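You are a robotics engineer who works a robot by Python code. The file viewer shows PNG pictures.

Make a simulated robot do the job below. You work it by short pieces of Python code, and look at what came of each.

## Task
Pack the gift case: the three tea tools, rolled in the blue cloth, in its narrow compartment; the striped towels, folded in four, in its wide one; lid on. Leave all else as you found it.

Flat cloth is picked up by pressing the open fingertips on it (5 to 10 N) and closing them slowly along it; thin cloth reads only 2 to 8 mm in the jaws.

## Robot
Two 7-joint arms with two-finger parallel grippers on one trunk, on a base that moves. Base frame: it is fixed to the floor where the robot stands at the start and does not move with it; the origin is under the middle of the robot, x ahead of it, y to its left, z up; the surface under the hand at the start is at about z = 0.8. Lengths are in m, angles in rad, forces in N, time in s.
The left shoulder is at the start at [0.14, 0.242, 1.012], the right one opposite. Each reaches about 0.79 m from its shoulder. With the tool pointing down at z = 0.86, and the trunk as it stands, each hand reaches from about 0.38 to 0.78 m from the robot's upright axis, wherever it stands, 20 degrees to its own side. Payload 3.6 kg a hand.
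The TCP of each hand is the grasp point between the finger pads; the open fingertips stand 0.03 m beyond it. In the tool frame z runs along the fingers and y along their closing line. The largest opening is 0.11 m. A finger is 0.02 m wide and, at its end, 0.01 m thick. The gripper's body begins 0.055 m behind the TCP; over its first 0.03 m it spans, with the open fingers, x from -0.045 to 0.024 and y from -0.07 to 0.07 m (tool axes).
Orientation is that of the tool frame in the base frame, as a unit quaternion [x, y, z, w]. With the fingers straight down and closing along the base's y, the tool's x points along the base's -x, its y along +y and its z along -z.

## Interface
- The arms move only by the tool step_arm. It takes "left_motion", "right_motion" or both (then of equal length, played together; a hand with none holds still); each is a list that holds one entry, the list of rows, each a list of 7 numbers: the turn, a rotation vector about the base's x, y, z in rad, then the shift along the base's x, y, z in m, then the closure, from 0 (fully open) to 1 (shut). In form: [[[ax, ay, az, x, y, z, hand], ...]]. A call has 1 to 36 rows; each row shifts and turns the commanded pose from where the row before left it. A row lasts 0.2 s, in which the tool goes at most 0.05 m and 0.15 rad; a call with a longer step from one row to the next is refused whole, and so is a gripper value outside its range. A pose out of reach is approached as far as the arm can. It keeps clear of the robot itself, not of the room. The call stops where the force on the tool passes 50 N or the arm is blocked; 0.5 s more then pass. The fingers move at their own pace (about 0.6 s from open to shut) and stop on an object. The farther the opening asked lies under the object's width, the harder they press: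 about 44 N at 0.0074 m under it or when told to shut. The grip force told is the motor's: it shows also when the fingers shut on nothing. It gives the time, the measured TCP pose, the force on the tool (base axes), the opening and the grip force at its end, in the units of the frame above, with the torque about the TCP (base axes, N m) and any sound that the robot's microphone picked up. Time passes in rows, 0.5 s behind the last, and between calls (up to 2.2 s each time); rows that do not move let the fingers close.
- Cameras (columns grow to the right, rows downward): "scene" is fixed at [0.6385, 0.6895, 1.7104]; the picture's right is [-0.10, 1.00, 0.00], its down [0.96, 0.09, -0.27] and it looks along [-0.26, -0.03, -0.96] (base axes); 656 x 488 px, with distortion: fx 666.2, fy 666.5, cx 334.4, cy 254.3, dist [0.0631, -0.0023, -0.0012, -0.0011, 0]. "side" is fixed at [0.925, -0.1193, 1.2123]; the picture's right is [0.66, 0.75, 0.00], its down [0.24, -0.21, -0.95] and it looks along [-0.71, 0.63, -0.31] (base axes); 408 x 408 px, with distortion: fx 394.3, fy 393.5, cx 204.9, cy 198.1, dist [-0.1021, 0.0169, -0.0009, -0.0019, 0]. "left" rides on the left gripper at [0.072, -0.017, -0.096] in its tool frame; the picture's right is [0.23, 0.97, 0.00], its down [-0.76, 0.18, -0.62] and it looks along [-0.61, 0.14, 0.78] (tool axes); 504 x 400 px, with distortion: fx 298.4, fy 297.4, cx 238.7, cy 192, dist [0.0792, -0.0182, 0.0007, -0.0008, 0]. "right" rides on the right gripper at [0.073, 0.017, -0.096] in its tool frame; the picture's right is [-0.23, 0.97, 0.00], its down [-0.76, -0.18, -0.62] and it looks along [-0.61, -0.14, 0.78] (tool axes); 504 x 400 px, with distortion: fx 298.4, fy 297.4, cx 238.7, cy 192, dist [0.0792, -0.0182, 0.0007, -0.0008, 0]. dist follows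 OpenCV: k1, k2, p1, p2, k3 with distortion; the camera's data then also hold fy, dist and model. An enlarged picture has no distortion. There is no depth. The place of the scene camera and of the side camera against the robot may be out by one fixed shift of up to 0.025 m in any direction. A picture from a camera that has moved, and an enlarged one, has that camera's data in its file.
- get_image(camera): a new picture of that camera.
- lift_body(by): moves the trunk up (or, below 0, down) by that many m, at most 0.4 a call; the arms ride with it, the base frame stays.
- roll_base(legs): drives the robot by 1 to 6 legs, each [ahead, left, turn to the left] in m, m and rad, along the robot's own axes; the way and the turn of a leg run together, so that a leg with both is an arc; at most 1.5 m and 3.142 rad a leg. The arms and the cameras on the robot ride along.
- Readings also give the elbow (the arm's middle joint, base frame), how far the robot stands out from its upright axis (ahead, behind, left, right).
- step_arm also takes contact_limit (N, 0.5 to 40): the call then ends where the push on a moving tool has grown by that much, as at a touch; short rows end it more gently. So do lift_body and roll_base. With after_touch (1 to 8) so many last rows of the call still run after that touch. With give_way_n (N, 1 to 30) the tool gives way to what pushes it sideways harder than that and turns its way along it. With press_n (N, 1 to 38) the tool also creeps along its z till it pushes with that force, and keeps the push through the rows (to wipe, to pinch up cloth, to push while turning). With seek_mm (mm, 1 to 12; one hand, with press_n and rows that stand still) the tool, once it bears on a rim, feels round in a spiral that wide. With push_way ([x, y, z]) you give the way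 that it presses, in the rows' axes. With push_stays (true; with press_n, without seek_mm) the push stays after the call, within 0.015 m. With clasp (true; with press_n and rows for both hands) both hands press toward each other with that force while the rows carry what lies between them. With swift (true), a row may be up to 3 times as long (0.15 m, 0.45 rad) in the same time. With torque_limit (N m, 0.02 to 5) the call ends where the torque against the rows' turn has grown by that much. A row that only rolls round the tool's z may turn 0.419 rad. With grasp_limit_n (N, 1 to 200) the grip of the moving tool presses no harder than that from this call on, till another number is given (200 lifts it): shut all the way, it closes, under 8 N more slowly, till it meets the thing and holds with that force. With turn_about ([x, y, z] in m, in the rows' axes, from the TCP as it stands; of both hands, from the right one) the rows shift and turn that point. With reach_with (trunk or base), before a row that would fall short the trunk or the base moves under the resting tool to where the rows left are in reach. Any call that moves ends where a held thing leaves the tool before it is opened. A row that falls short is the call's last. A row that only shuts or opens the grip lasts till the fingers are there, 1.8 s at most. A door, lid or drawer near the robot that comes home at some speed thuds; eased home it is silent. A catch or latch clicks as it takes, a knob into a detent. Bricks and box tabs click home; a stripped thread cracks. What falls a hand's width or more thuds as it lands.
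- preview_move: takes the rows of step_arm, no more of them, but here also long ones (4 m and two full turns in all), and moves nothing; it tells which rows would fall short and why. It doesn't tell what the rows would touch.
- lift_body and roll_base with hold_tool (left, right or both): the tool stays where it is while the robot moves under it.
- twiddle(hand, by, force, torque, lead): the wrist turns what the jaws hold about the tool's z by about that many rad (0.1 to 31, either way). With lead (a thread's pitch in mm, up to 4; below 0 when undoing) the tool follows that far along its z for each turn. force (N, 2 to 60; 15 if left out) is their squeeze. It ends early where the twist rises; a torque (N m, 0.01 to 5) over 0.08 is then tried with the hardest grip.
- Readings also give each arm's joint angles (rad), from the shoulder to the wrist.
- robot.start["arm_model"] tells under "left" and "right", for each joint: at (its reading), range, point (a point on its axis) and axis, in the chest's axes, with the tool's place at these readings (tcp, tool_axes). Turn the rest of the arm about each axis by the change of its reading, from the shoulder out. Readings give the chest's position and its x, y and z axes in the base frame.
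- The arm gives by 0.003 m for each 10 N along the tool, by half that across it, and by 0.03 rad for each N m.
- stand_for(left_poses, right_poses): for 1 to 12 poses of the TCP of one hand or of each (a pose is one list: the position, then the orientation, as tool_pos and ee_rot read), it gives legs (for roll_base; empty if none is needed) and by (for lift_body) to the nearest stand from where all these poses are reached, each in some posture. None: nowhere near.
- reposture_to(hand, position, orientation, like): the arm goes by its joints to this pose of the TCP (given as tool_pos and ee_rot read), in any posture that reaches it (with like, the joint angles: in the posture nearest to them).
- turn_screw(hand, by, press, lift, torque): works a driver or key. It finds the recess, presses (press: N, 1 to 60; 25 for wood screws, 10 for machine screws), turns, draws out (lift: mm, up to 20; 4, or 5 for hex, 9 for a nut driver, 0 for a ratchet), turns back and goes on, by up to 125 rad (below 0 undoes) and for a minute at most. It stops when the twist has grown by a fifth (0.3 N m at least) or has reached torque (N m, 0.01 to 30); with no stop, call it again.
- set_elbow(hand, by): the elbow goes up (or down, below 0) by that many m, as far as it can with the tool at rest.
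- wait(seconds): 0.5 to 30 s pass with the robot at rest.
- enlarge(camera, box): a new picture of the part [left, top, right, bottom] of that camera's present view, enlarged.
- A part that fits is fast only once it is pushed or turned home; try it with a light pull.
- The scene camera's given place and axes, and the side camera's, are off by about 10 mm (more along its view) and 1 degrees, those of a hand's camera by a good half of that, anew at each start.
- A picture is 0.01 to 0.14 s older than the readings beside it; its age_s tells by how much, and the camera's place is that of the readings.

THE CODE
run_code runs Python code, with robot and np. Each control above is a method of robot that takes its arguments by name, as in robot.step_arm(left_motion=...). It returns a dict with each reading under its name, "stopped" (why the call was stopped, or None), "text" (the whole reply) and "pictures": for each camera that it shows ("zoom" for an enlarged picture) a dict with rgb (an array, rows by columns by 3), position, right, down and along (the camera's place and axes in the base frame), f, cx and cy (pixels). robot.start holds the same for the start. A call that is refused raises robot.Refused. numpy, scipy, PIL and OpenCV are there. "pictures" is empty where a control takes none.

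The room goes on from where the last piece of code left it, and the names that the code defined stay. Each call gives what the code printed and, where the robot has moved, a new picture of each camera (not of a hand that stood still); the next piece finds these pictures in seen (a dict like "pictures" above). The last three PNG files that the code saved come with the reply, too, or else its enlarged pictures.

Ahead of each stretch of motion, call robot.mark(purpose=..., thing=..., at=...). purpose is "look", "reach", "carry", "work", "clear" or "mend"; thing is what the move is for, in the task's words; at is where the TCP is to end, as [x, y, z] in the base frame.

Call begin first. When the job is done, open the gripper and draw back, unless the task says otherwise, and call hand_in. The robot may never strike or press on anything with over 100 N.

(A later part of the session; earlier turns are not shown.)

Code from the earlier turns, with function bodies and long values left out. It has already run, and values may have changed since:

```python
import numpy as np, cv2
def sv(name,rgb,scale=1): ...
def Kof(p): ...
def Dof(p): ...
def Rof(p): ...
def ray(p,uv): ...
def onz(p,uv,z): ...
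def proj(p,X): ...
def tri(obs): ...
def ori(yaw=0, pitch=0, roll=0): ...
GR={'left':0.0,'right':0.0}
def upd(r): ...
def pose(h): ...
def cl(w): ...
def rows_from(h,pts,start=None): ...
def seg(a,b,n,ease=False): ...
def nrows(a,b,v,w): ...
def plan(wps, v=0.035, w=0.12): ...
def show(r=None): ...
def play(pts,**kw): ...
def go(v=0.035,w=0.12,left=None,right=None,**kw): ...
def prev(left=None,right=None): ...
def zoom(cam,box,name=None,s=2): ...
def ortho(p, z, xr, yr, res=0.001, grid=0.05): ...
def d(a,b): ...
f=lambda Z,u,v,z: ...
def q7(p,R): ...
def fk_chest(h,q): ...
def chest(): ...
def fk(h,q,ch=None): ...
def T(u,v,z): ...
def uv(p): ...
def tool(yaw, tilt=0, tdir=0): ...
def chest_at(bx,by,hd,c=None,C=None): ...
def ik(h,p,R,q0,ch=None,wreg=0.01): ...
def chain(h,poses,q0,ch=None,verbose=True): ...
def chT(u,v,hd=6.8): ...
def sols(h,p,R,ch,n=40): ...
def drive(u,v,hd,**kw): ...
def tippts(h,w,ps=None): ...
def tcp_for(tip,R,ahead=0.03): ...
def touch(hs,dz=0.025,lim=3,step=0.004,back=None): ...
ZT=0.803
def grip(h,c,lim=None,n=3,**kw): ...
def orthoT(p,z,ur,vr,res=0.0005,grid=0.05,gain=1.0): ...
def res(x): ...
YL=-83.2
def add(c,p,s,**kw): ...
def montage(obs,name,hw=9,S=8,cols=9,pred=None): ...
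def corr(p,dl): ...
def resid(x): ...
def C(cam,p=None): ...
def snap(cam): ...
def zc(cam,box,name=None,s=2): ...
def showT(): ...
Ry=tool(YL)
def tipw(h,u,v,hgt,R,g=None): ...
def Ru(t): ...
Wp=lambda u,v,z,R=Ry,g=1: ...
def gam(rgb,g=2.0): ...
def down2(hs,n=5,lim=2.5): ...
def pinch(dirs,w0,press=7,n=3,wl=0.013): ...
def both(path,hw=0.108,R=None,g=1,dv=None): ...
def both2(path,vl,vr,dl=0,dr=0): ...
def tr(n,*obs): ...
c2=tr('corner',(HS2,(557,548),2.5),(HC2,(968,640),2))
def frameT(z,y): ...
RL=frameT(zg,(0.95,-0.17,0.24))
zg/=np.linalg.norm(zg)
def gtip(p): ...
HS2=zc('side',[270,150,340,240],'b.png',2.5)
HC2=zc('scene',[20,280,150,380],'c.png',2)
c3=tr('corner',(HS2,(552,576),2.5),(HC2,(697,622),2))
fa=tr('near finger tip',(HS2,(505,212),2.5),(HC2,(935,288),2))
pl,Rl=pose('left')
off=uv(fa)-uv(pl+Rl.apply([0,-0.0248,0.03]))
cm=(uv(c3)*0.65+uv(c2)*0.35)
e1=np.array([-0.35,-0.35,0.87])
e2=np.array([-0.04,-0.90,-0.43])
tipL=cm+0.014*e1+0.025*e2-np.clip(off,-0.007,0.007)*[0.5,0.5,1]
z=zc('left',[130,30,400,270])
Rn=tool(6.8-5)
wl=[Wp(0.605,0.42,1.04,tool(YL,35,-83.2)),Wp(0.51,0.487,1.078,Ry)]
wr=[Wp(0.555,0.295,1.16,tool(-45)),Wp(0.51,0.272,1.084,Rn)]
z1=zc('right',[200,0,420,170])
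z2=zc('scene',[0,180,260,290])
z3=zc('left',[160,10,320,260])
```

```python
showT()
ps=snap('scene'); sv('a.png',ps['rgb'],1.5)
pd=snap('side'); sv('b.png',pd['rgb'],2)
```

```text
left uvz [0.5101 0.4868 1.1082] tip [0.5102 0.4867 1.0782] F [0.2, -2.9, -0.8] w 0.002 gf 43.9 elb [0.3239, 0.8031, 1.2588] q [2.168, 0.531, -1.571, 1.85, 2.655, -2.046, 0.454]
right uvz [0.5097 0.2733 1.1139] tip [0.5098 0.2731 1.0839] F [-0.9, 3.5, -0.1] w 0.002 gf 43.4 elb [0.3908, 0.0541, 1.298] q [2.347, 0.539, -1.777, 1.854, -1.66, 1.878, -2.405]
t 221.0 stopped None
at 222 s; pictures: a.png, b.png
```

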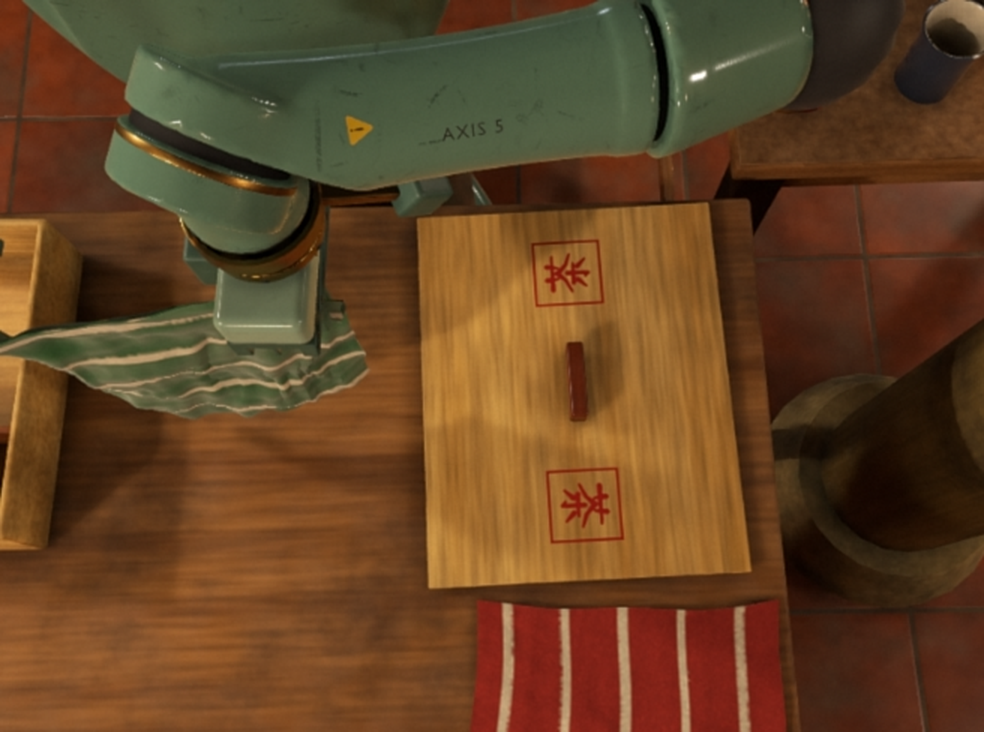

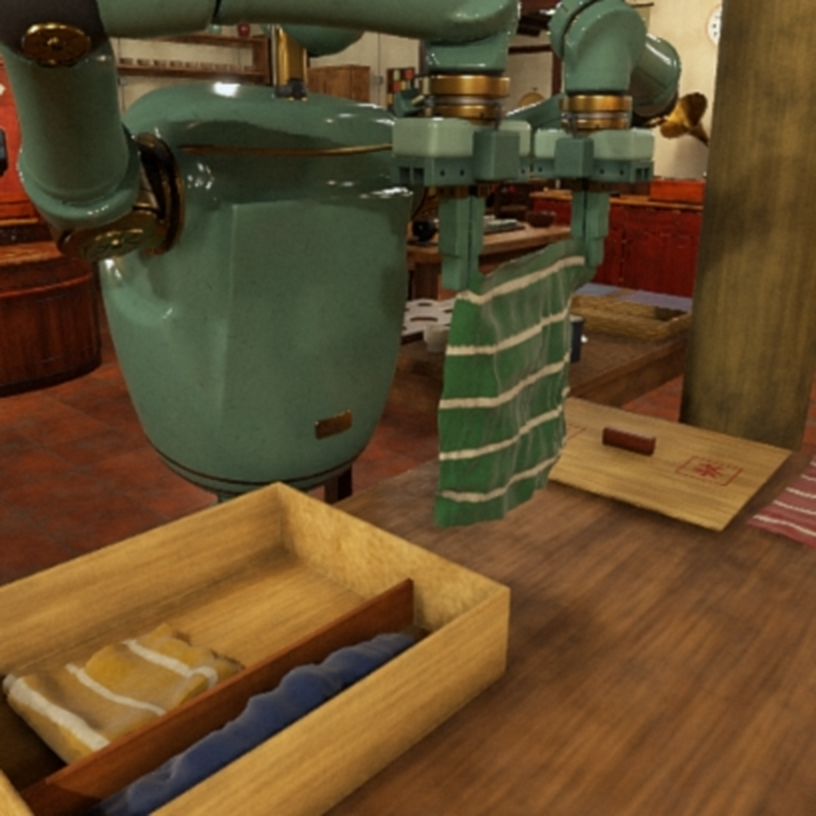

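```python
z1=zc('side',[190,100,330,290],'a.png',1)
print(z1['rgb'].shape)
pl=snap('left');pr=snap('right')
sv('b.png',np.hstack([pl['rgb'],pr['rgb']]),1.5)
z2=zc('scene',[0,160,260,310],'c.png',1)
print(z2['rgb'].shape)
```

```text
(408, 408, 3)
(489, 656, 3)
at 222 s; pictures: a.png, b.png, c.png
```

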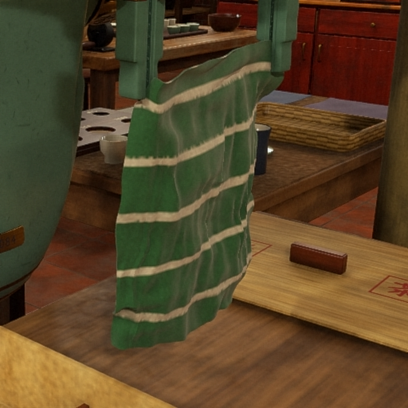

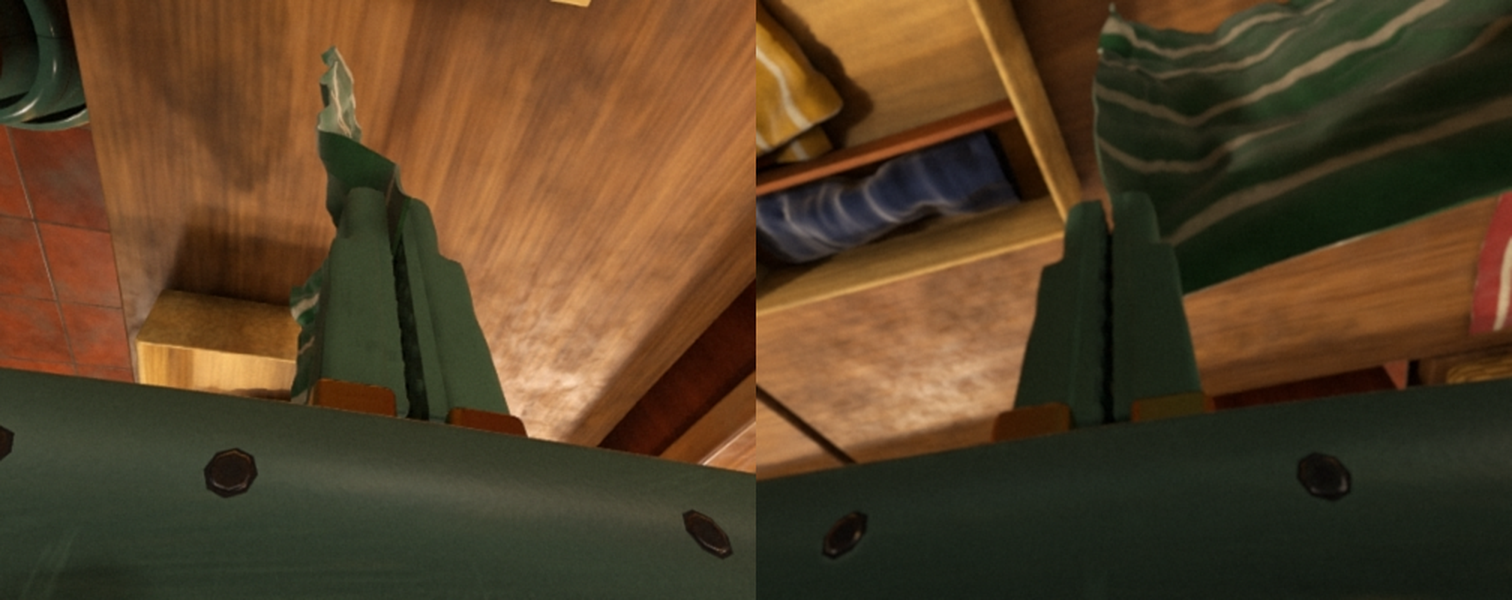

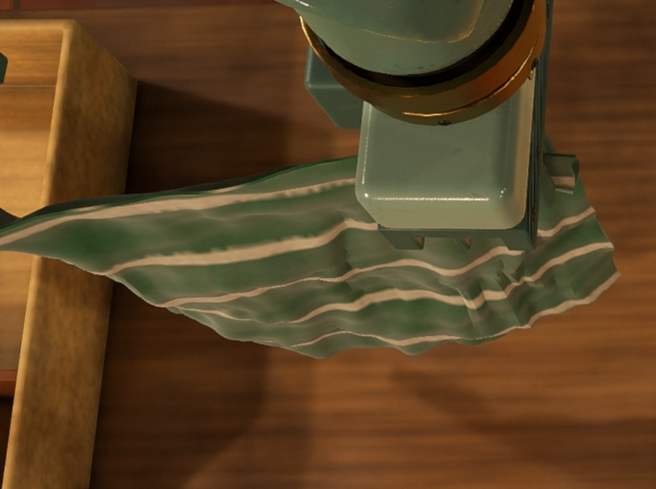

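```python
tr('BR',(z1,(113,347),1),(pr,(1115-756,8),1.5))
tr('BL',(z1,(246,268),1),(z2,(618,272),1))
tr('BL2',(z1,(246,268),1),(pl,(333,47),1.5))
zr=zc('right',[200,0,400,150],'a.png',2)
zl=zc('left',[150,10,330,170],'b.png',2)
```

```text
BR [0.4842 0.2817 0.8561] [0.0011 0.0011]
BL [0.4837 0.4949 0.8695] [0.0033 0.0033]
BL2 [0.4907 0.4861 0.873 ] [0.0016 0.0016]
at 222 s; pictures: a.png, b.png
```

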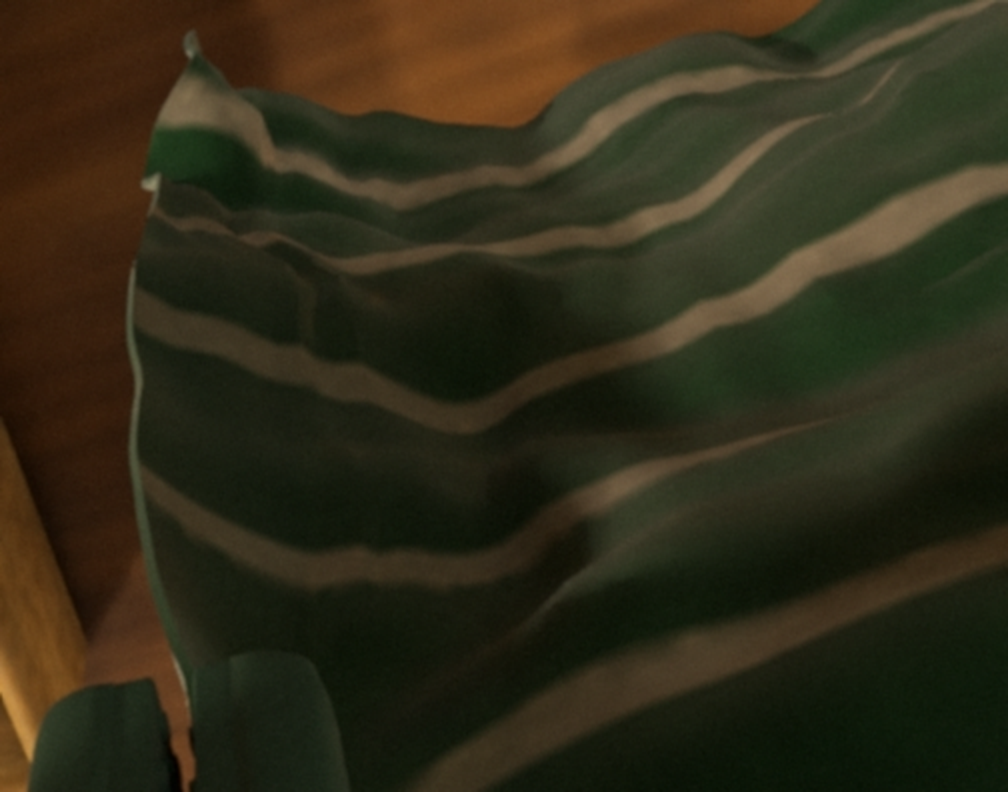

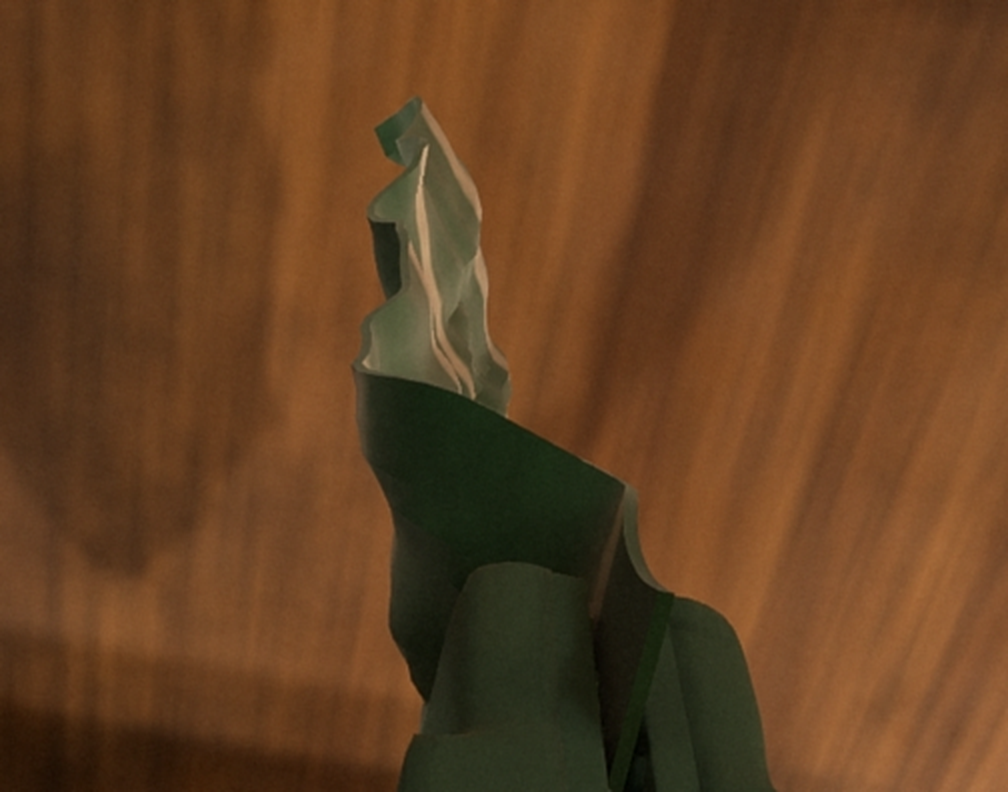

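```python
def gpath(path,vl=0.4945,vr=0.2845,dl=0,dr=0):
    return dict(left=[tipw('left',u+dl,vl,h,Ry,g) for u,h,g in path],right=[tipw('right',u+dr,vr,h,Rn,g) for u,h,g in path])
path=[(0.465,0.245,1),(0.465,0.228,1),(0.49,0.205,1),(0.625,0.094,1)]
prev(**gpath(path))
robot.mark(purpose='work',thing='green striped towel',at=list(map(float,gpath(path)['right'][-1][0])))
go(v=0.02,**gpath(path))
showT()
ps=snap('scene')
sv('a.png',orthoT(ps,ZT,(0.38,0.72),(0.2,0.56),0.0004,0.05,1.3))
zc('side',[190,160,370,340],'b.png',2)
```

```text
every row is in reach
>> left joints allow a turn about the tool's z of: [3.491, -3.491] | right joints allow a turn about the tool's z of: [5.934, -0.524]
left uvz [0.6258 0.4948 0.921 ] tip [0.6258 0.495  0.891 ] F [-0.1, -0.6, -0.3] w 0.002 gf 44.2 elb [0.3641, 0.775, 1.1219] q [1.677, 0.415, -1.557, 1.452, 2.098, -1.881, 0.066]
right uvz [0.6249 0.2838 0.9287] tip [0.6247 0.2838 0.8987] F [-0.2, 0.7, -0.5] w 0.002 gf 43.8 elb [0.446, 0.1127, 1.1888] q [1.936, 0.358, -1.929, 1.442, -1.812, 1.559, -2.484]
t 226.0 stopped None
at 226 s; pictures: scene, right, left, side, a.png, b.png
```

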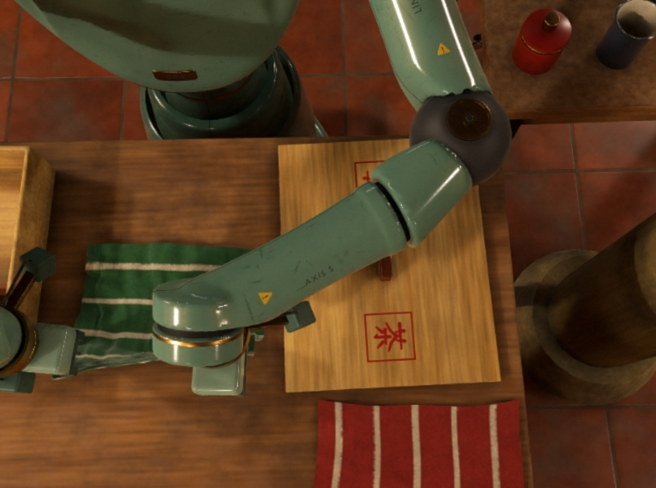

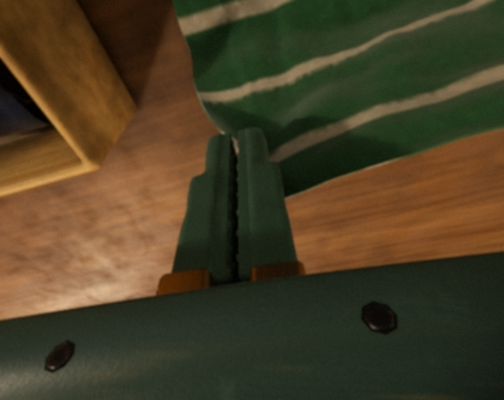

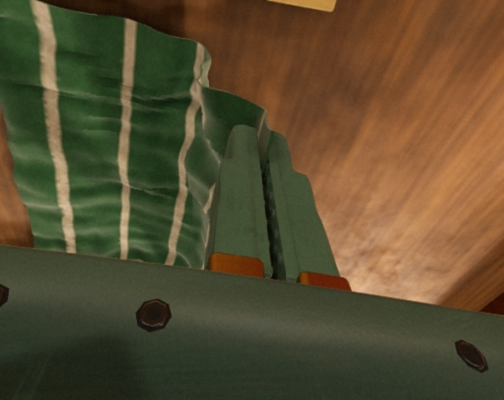

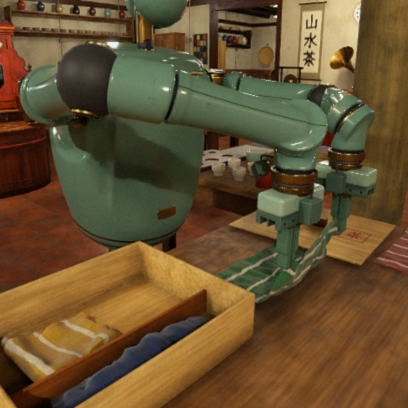

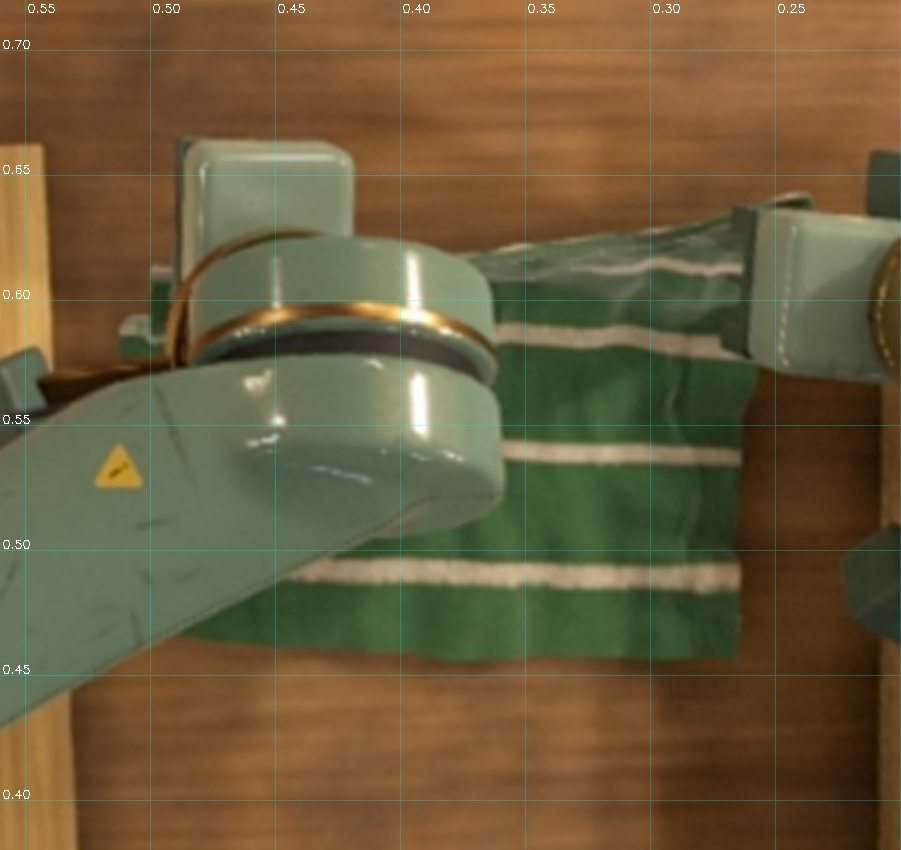

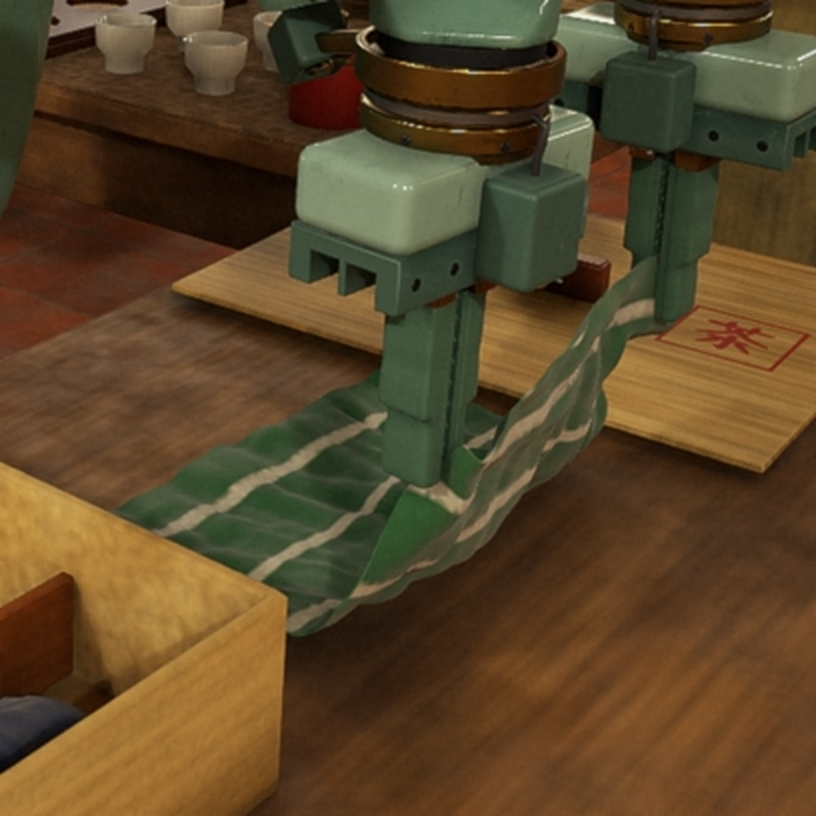

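```python
pl=snap('left');pr=snap('right')
sv('a.png',orthoT(pl,ZT+0.002,(0.42,0.66),(0.24,0.56),0.0004,0.05,1.3))
sv('b.png',orthoT(pr,ZT+0.002,(0.42,0.66),(0.24,0.56),0.0004,0.05,1.3))
zc('right',[170,60,370,220],'c.png',2)
```

```text
at 226 s; pictures: a.png, b.png, c.png
```

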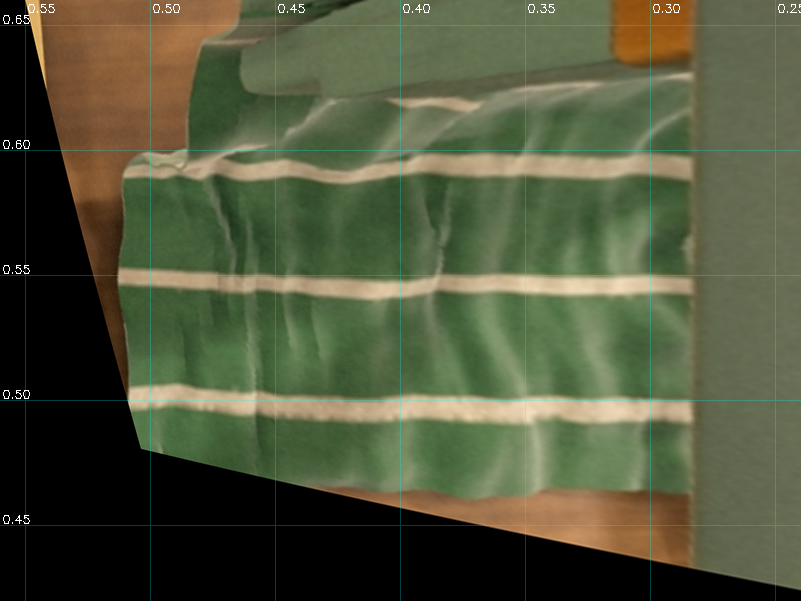

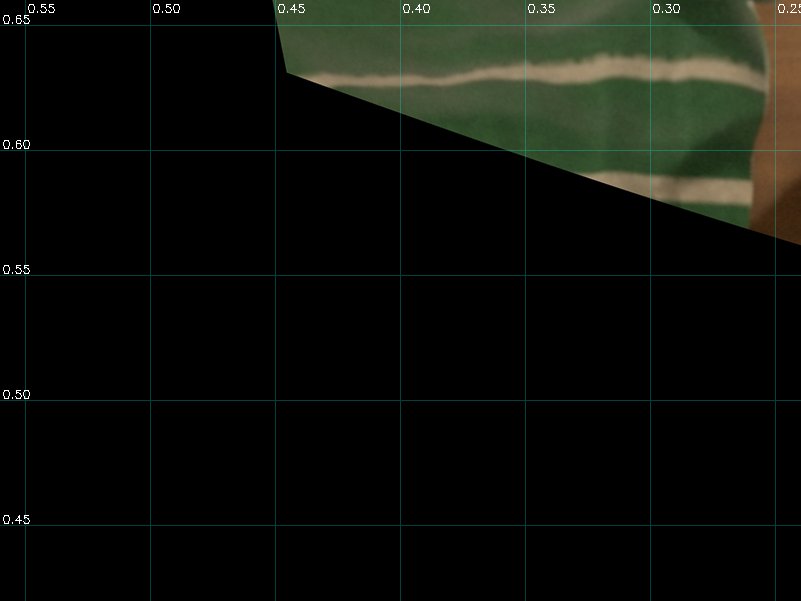

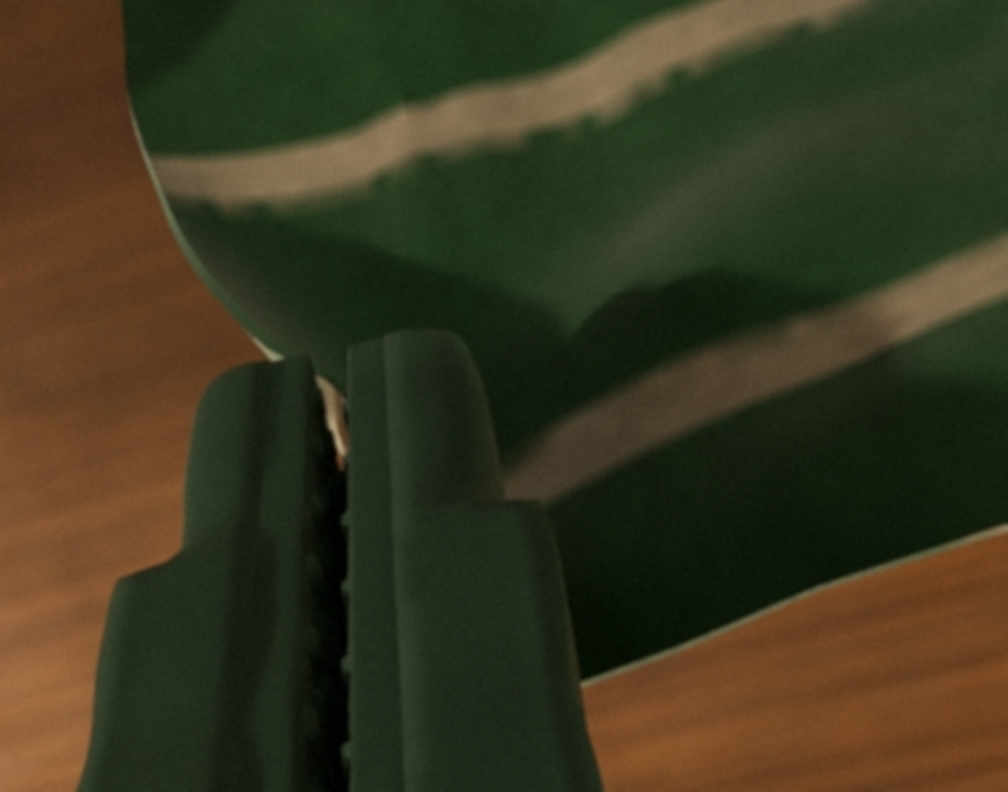

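```python
path=[(0.585,0.088,1),(0.54,0.072,1),(0.505,0.042,1),(0.484,0.010,1)]
g=gpath(path,vl=0.4955,vr=0.2855,dl=0.004,dr=-0.003)
robot.mark(purpose='work',thing='green striped towel',at=list(map(float,g['right'][-1][0])))
go(v=0.018,**g)
showT()
ps=snap('scene');pl=snap('left')
sv('a.png',orthoT(ps,ZT,(0.38,0.72),(0.2,0.56),0.0004,0.05,1.3))
zc('side',[180,180,340,340],'b.png',2)
```

```text
>> left joints allow a turn about the tool's z of: [3.491, -2.618] | right joints allow a turn about the tool's z of: [5.411, -1.222]
left uvz [0.487  0.4957 0.8384] tip [0.4869 0.4956 0.8084] F [-0.3, -0.6, -0.2] w 0.002 gf 44.2 elb [0.3301, 0.8201, 1.0759] q [1.517, 0.586, -1.684, 2.002, 1.813, -1.721, 0.401]
right uvz [0.481  0.2858 0.8443] tip [0.4811 0.2859 0.8143] F [0.0, 1.1, 0.3] w 0.002 gf 43.7 elb [0.4401, 0.0741, 1.1481] q [1.81, 0.485, -2.007, 2.019, -2.112, 1.391, -1.895]
t 228.9 stopped None
at 229 s; pictures: scene, right, left, side, a.png, b.png
```

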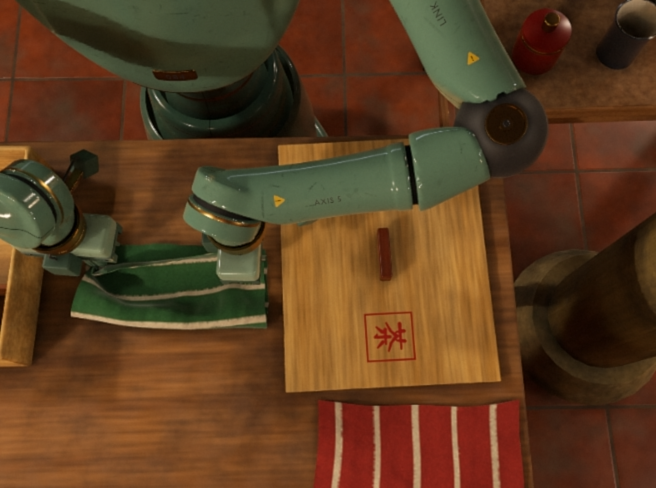

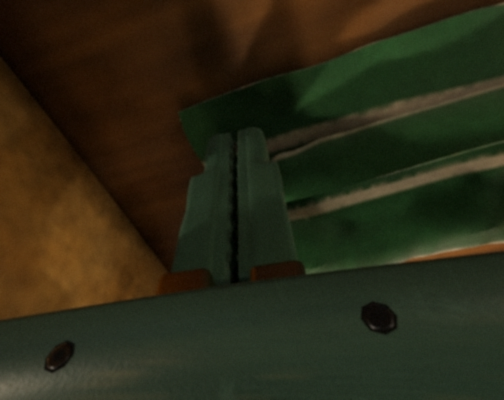

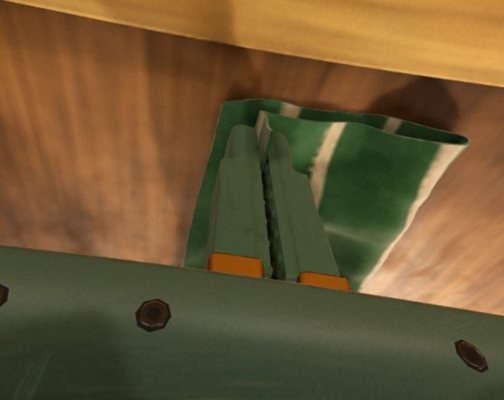

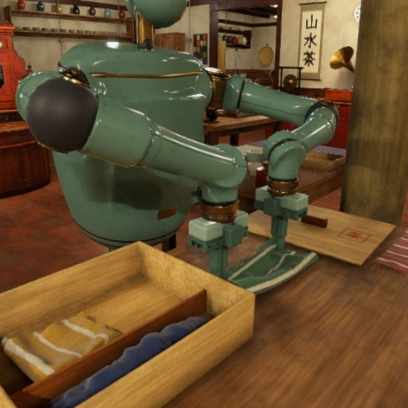

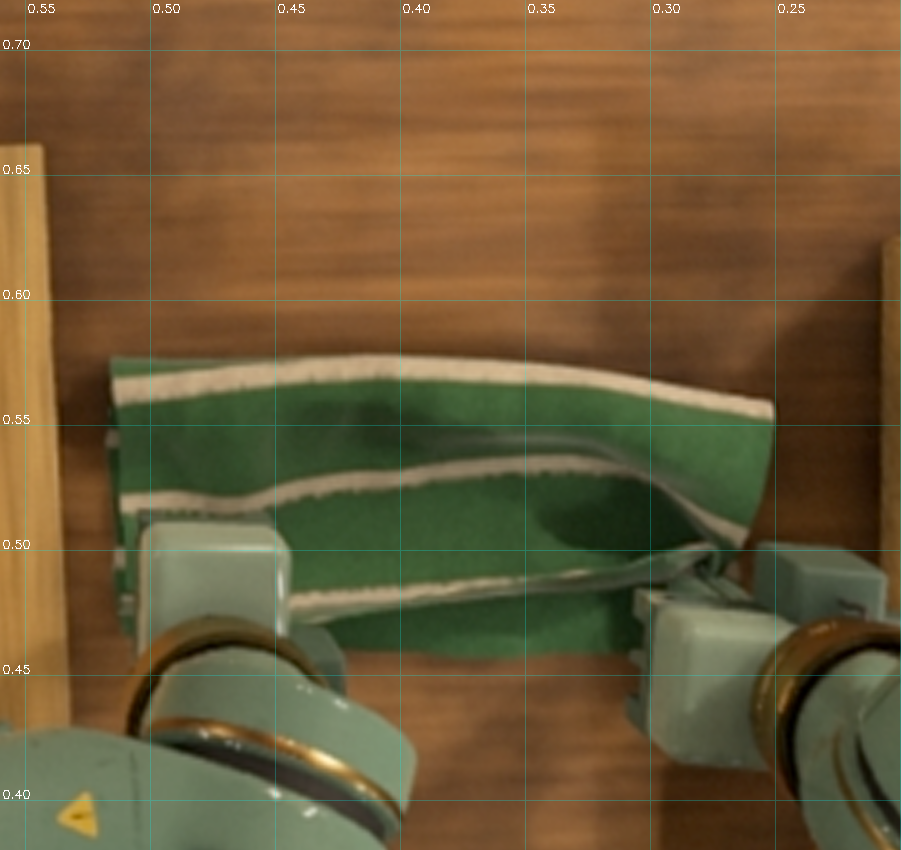

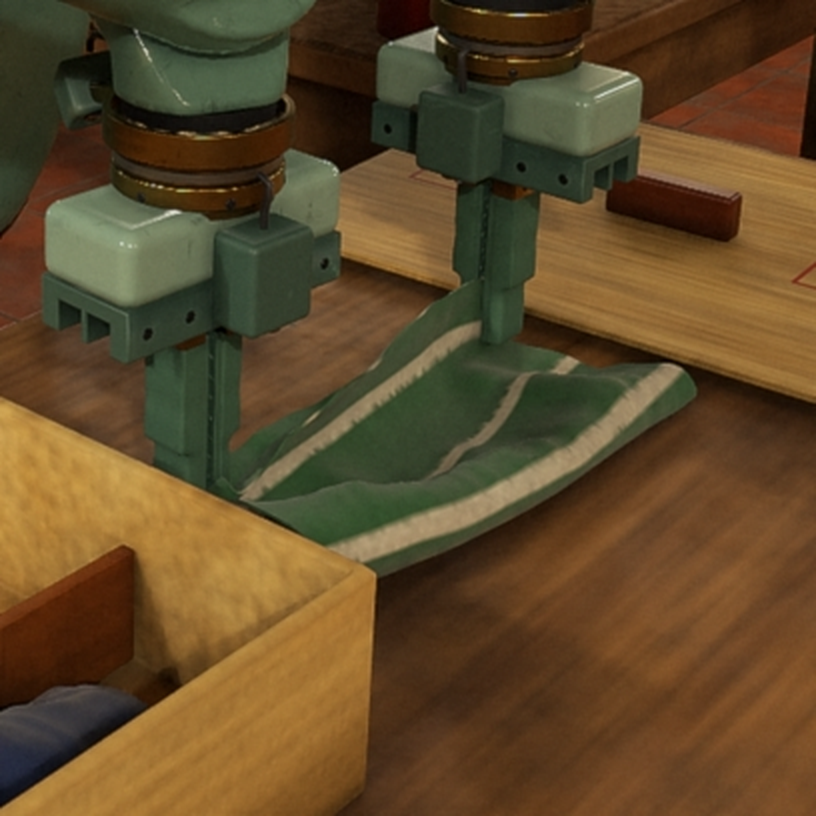

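```python
pl=snap('left');pr=snap('right')
sv('a.png',orthoT(pl,ZT+0.006,(0.42,0.62),(0.40,0.56),0.00025,0.02,1.3))
z=zc('right',[150,60,350,220]);sv('b.png',gam(z['rgb'],2.0) if 'gam' in globals() else z['rgb'],2)
z=zc('scene',[50,220,150,330]);sv('c.png',gam(z['rgb'],1.5),1.6)
```

```text
at 229 s; pictures: a.png, b.png, c.png
```

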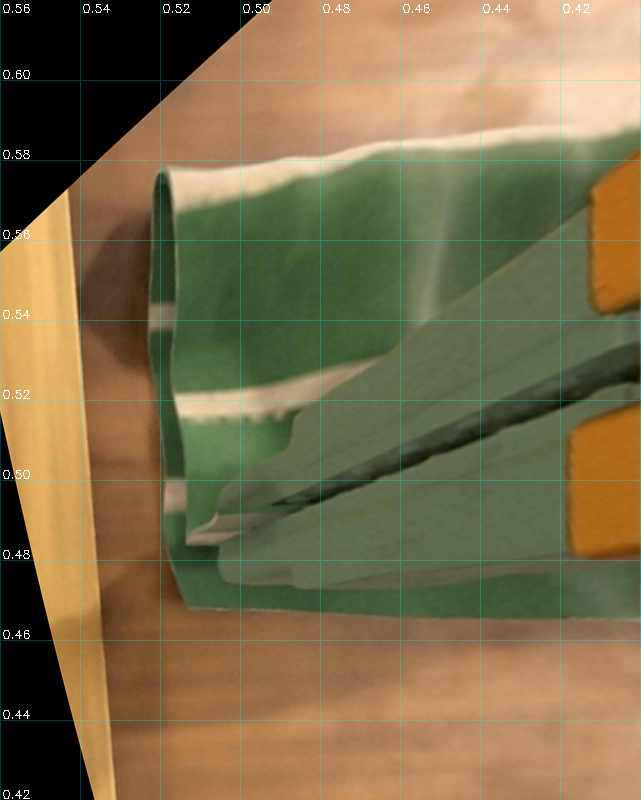

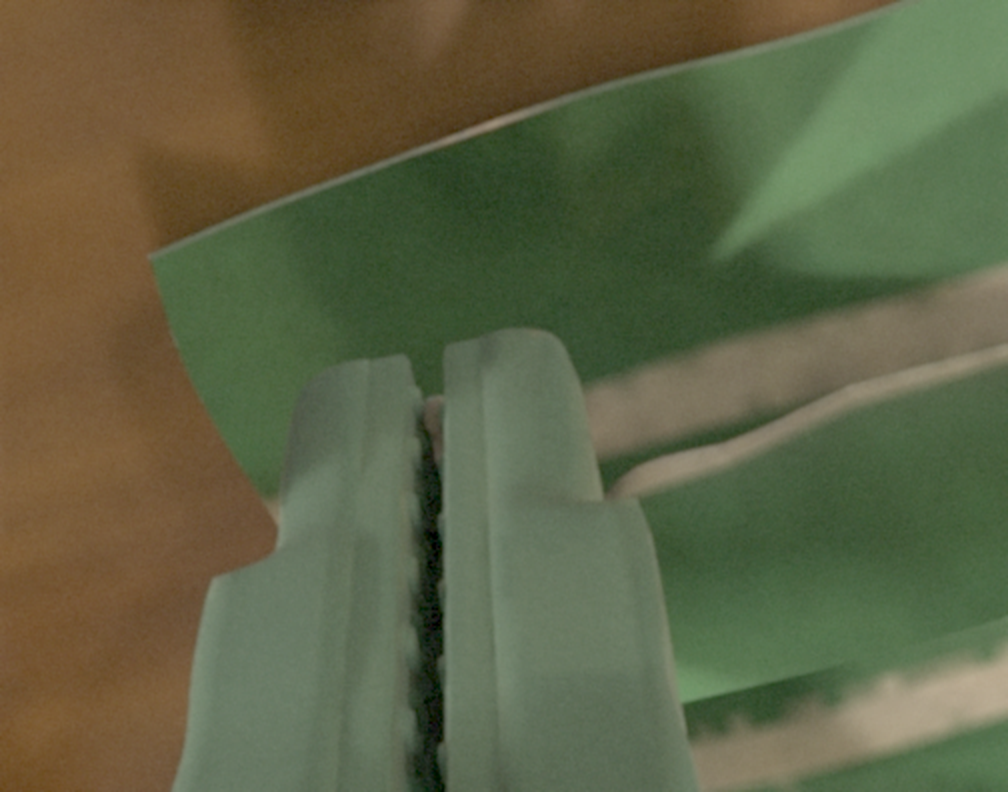

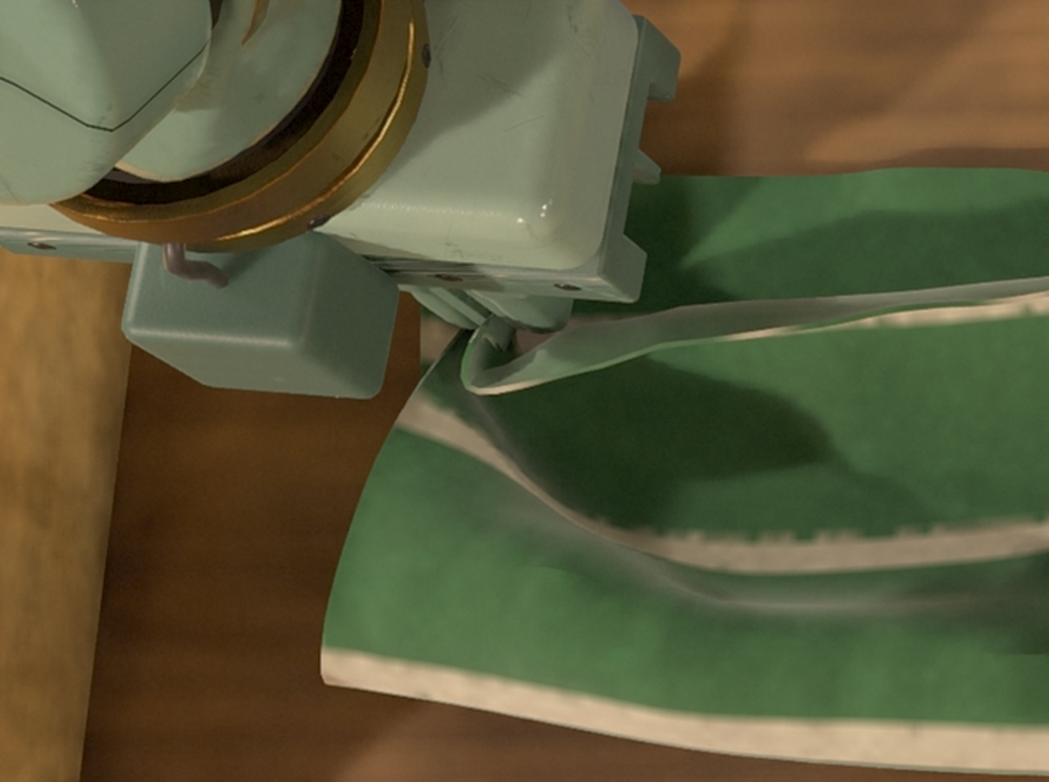

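```python
path=[(0.52,0.040,1),(0.57,0.066,1),(0.53,0.042,1),(0.507,0.010,1)]
g=gpath(path,vl=0.4965,vr=0.2865,dl=0.001,dr=0.0)
robot.mark(purpose='mend',thing='green striped towel',at=list(map(float,g['right'][-1][0])))
go(v=0.018,**g)
showT()
ps=snap('scene');pl=snap('left')
sv('a.png',orthoT(ps,ZT+0.006,(0.42,0.64),(0.22,0.56),0.0004,0.02,1.3))
sv('b.png',orthoT(pl,ZT+0.006,(0.42,0.62),(0.40,0.56),0.0003,0.02,1.3))
```

```text
>> left joints allow a turn about the tool's z of: [3.491, -2.793] | right joints allow a turn about the tool's z of: [5.585, -1.047]
left uvz [0.5086 0.4965 0.8376] tip [0.5086 0.4965 0.8076] F [-0.6, -0.3, -0.6] w 0.002 gf 43.8 elb [0.3331, 0.8149, 1.077] q [1.522, 0.569, -1.676, 1.923, 1.824, -1.712, 0.34]
right uvz [0.5063 0.287  0.8429] tip [0.5064 0.2868 0.8129] F [-0.1, 0.7, 0.0] w 0.002 gf 44.3 elb [0.443, 0.082, 1.1491] q [1.813, 0.459, -2.009, 1.918, -2.063, 1.384, -1.979]
t 231.9 stopped None
at 232 s; pictures: scene, right, left, side, a.png, b.png
```

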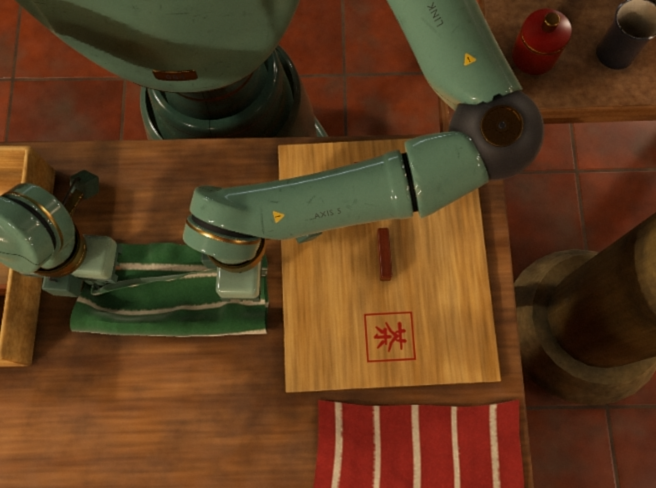

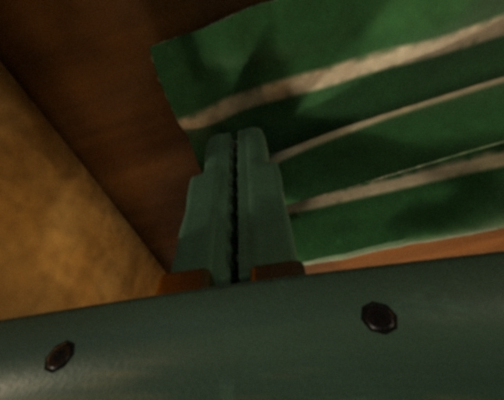

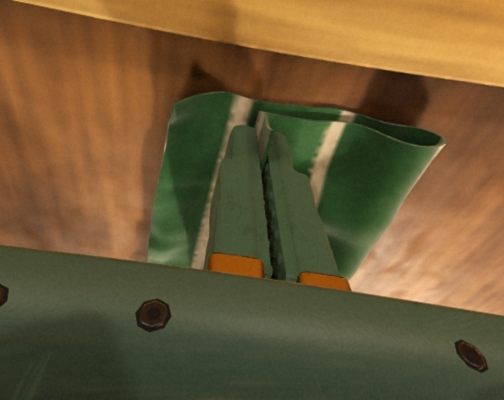

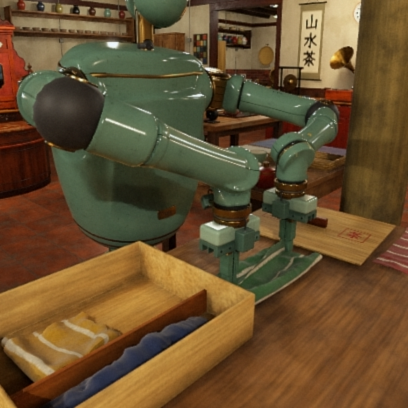

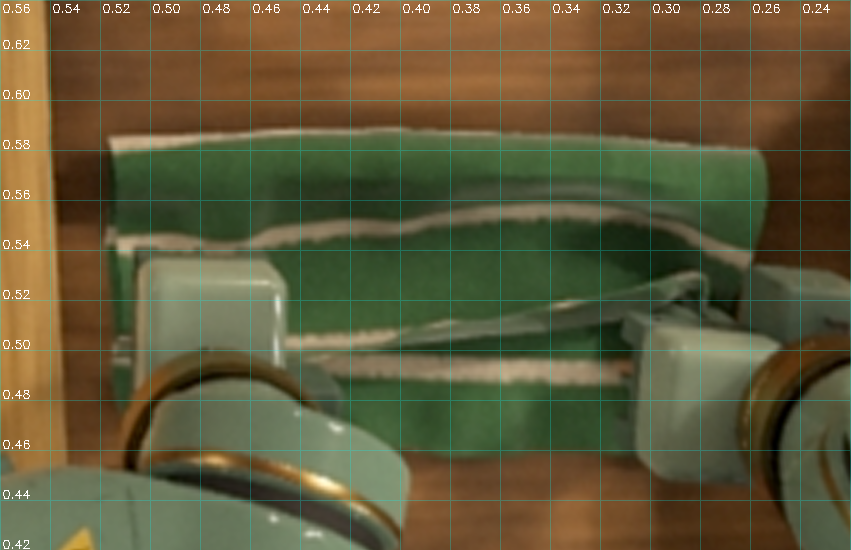

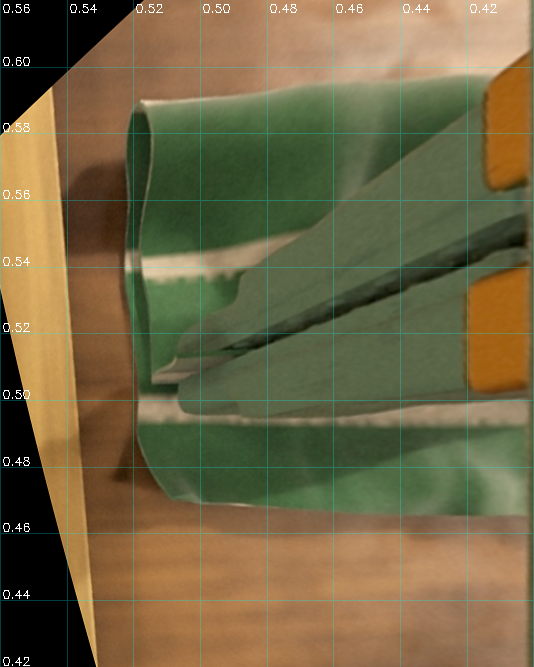

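```python
c=cl(0.022)
L=[tipw('left',0.506,0.4965,0.009,Ry,c),tipw('left',0.503,0.4965,0.009,Ry,c),tipw('left',0.46,0.4965,0.008,Ry,c),tipw('left',0.45,0.50,0.035,Ry,c)]
R=[tipw('right',0.506,0.285,0.010,Rn,c),tipw('right',0.504,0.282,0.010,Rn,c),tipw('right',0.478,0.268,0.010,Rn,c),tipw('right',0.46,0.268,0.04,Rn,c)]
robot.mark(purpose='clear',thing='green striped towel',at=list(map(float,R[-1][0])))
go(v=[0.002,0.002,0.012,0.02],left=L,right=R)
showT()
ps=snap('scene');pl=snap('left')
sv('a.png',orthoT(ps,ZT+0.006,(0.42,0.64),(0.22,0.56),0.0004,0.02,1.3))
zc('side',[180,200,340,340],'b.png',2)
```

```text
>> left joints allow a turn about the tool's z of: [3.665, -2.443] | right joints allow a turn about the tool's z of: [5.411, -1.222]
left uvz [0.4491 0.4995 0.8631] tip [0.4491 0.4995 0.8331] F [-0.7, -0.2, -0.6] w 0.0218 gf 0.0 elb [0.327, 0.8299, 1.095] q [1.588, 0.623, -1.719, 2.178, 1.852, -1.744, 0.55]
right uvz [0.4609 0.2677 0.874 ] tip [0.4607 0.2675 0.844 ] F [0.1, 0.3, -0.4] w 0.0218 gf 0.0 elb [0.4321, 0.052, 1.17] q [1.89, 0.559, -2.004, 2.145, -2.079, 1.433, -1.887]
t 234.4 stopped None
at 234 s; pictures: scene, right, left, side, a.png, b.png
```

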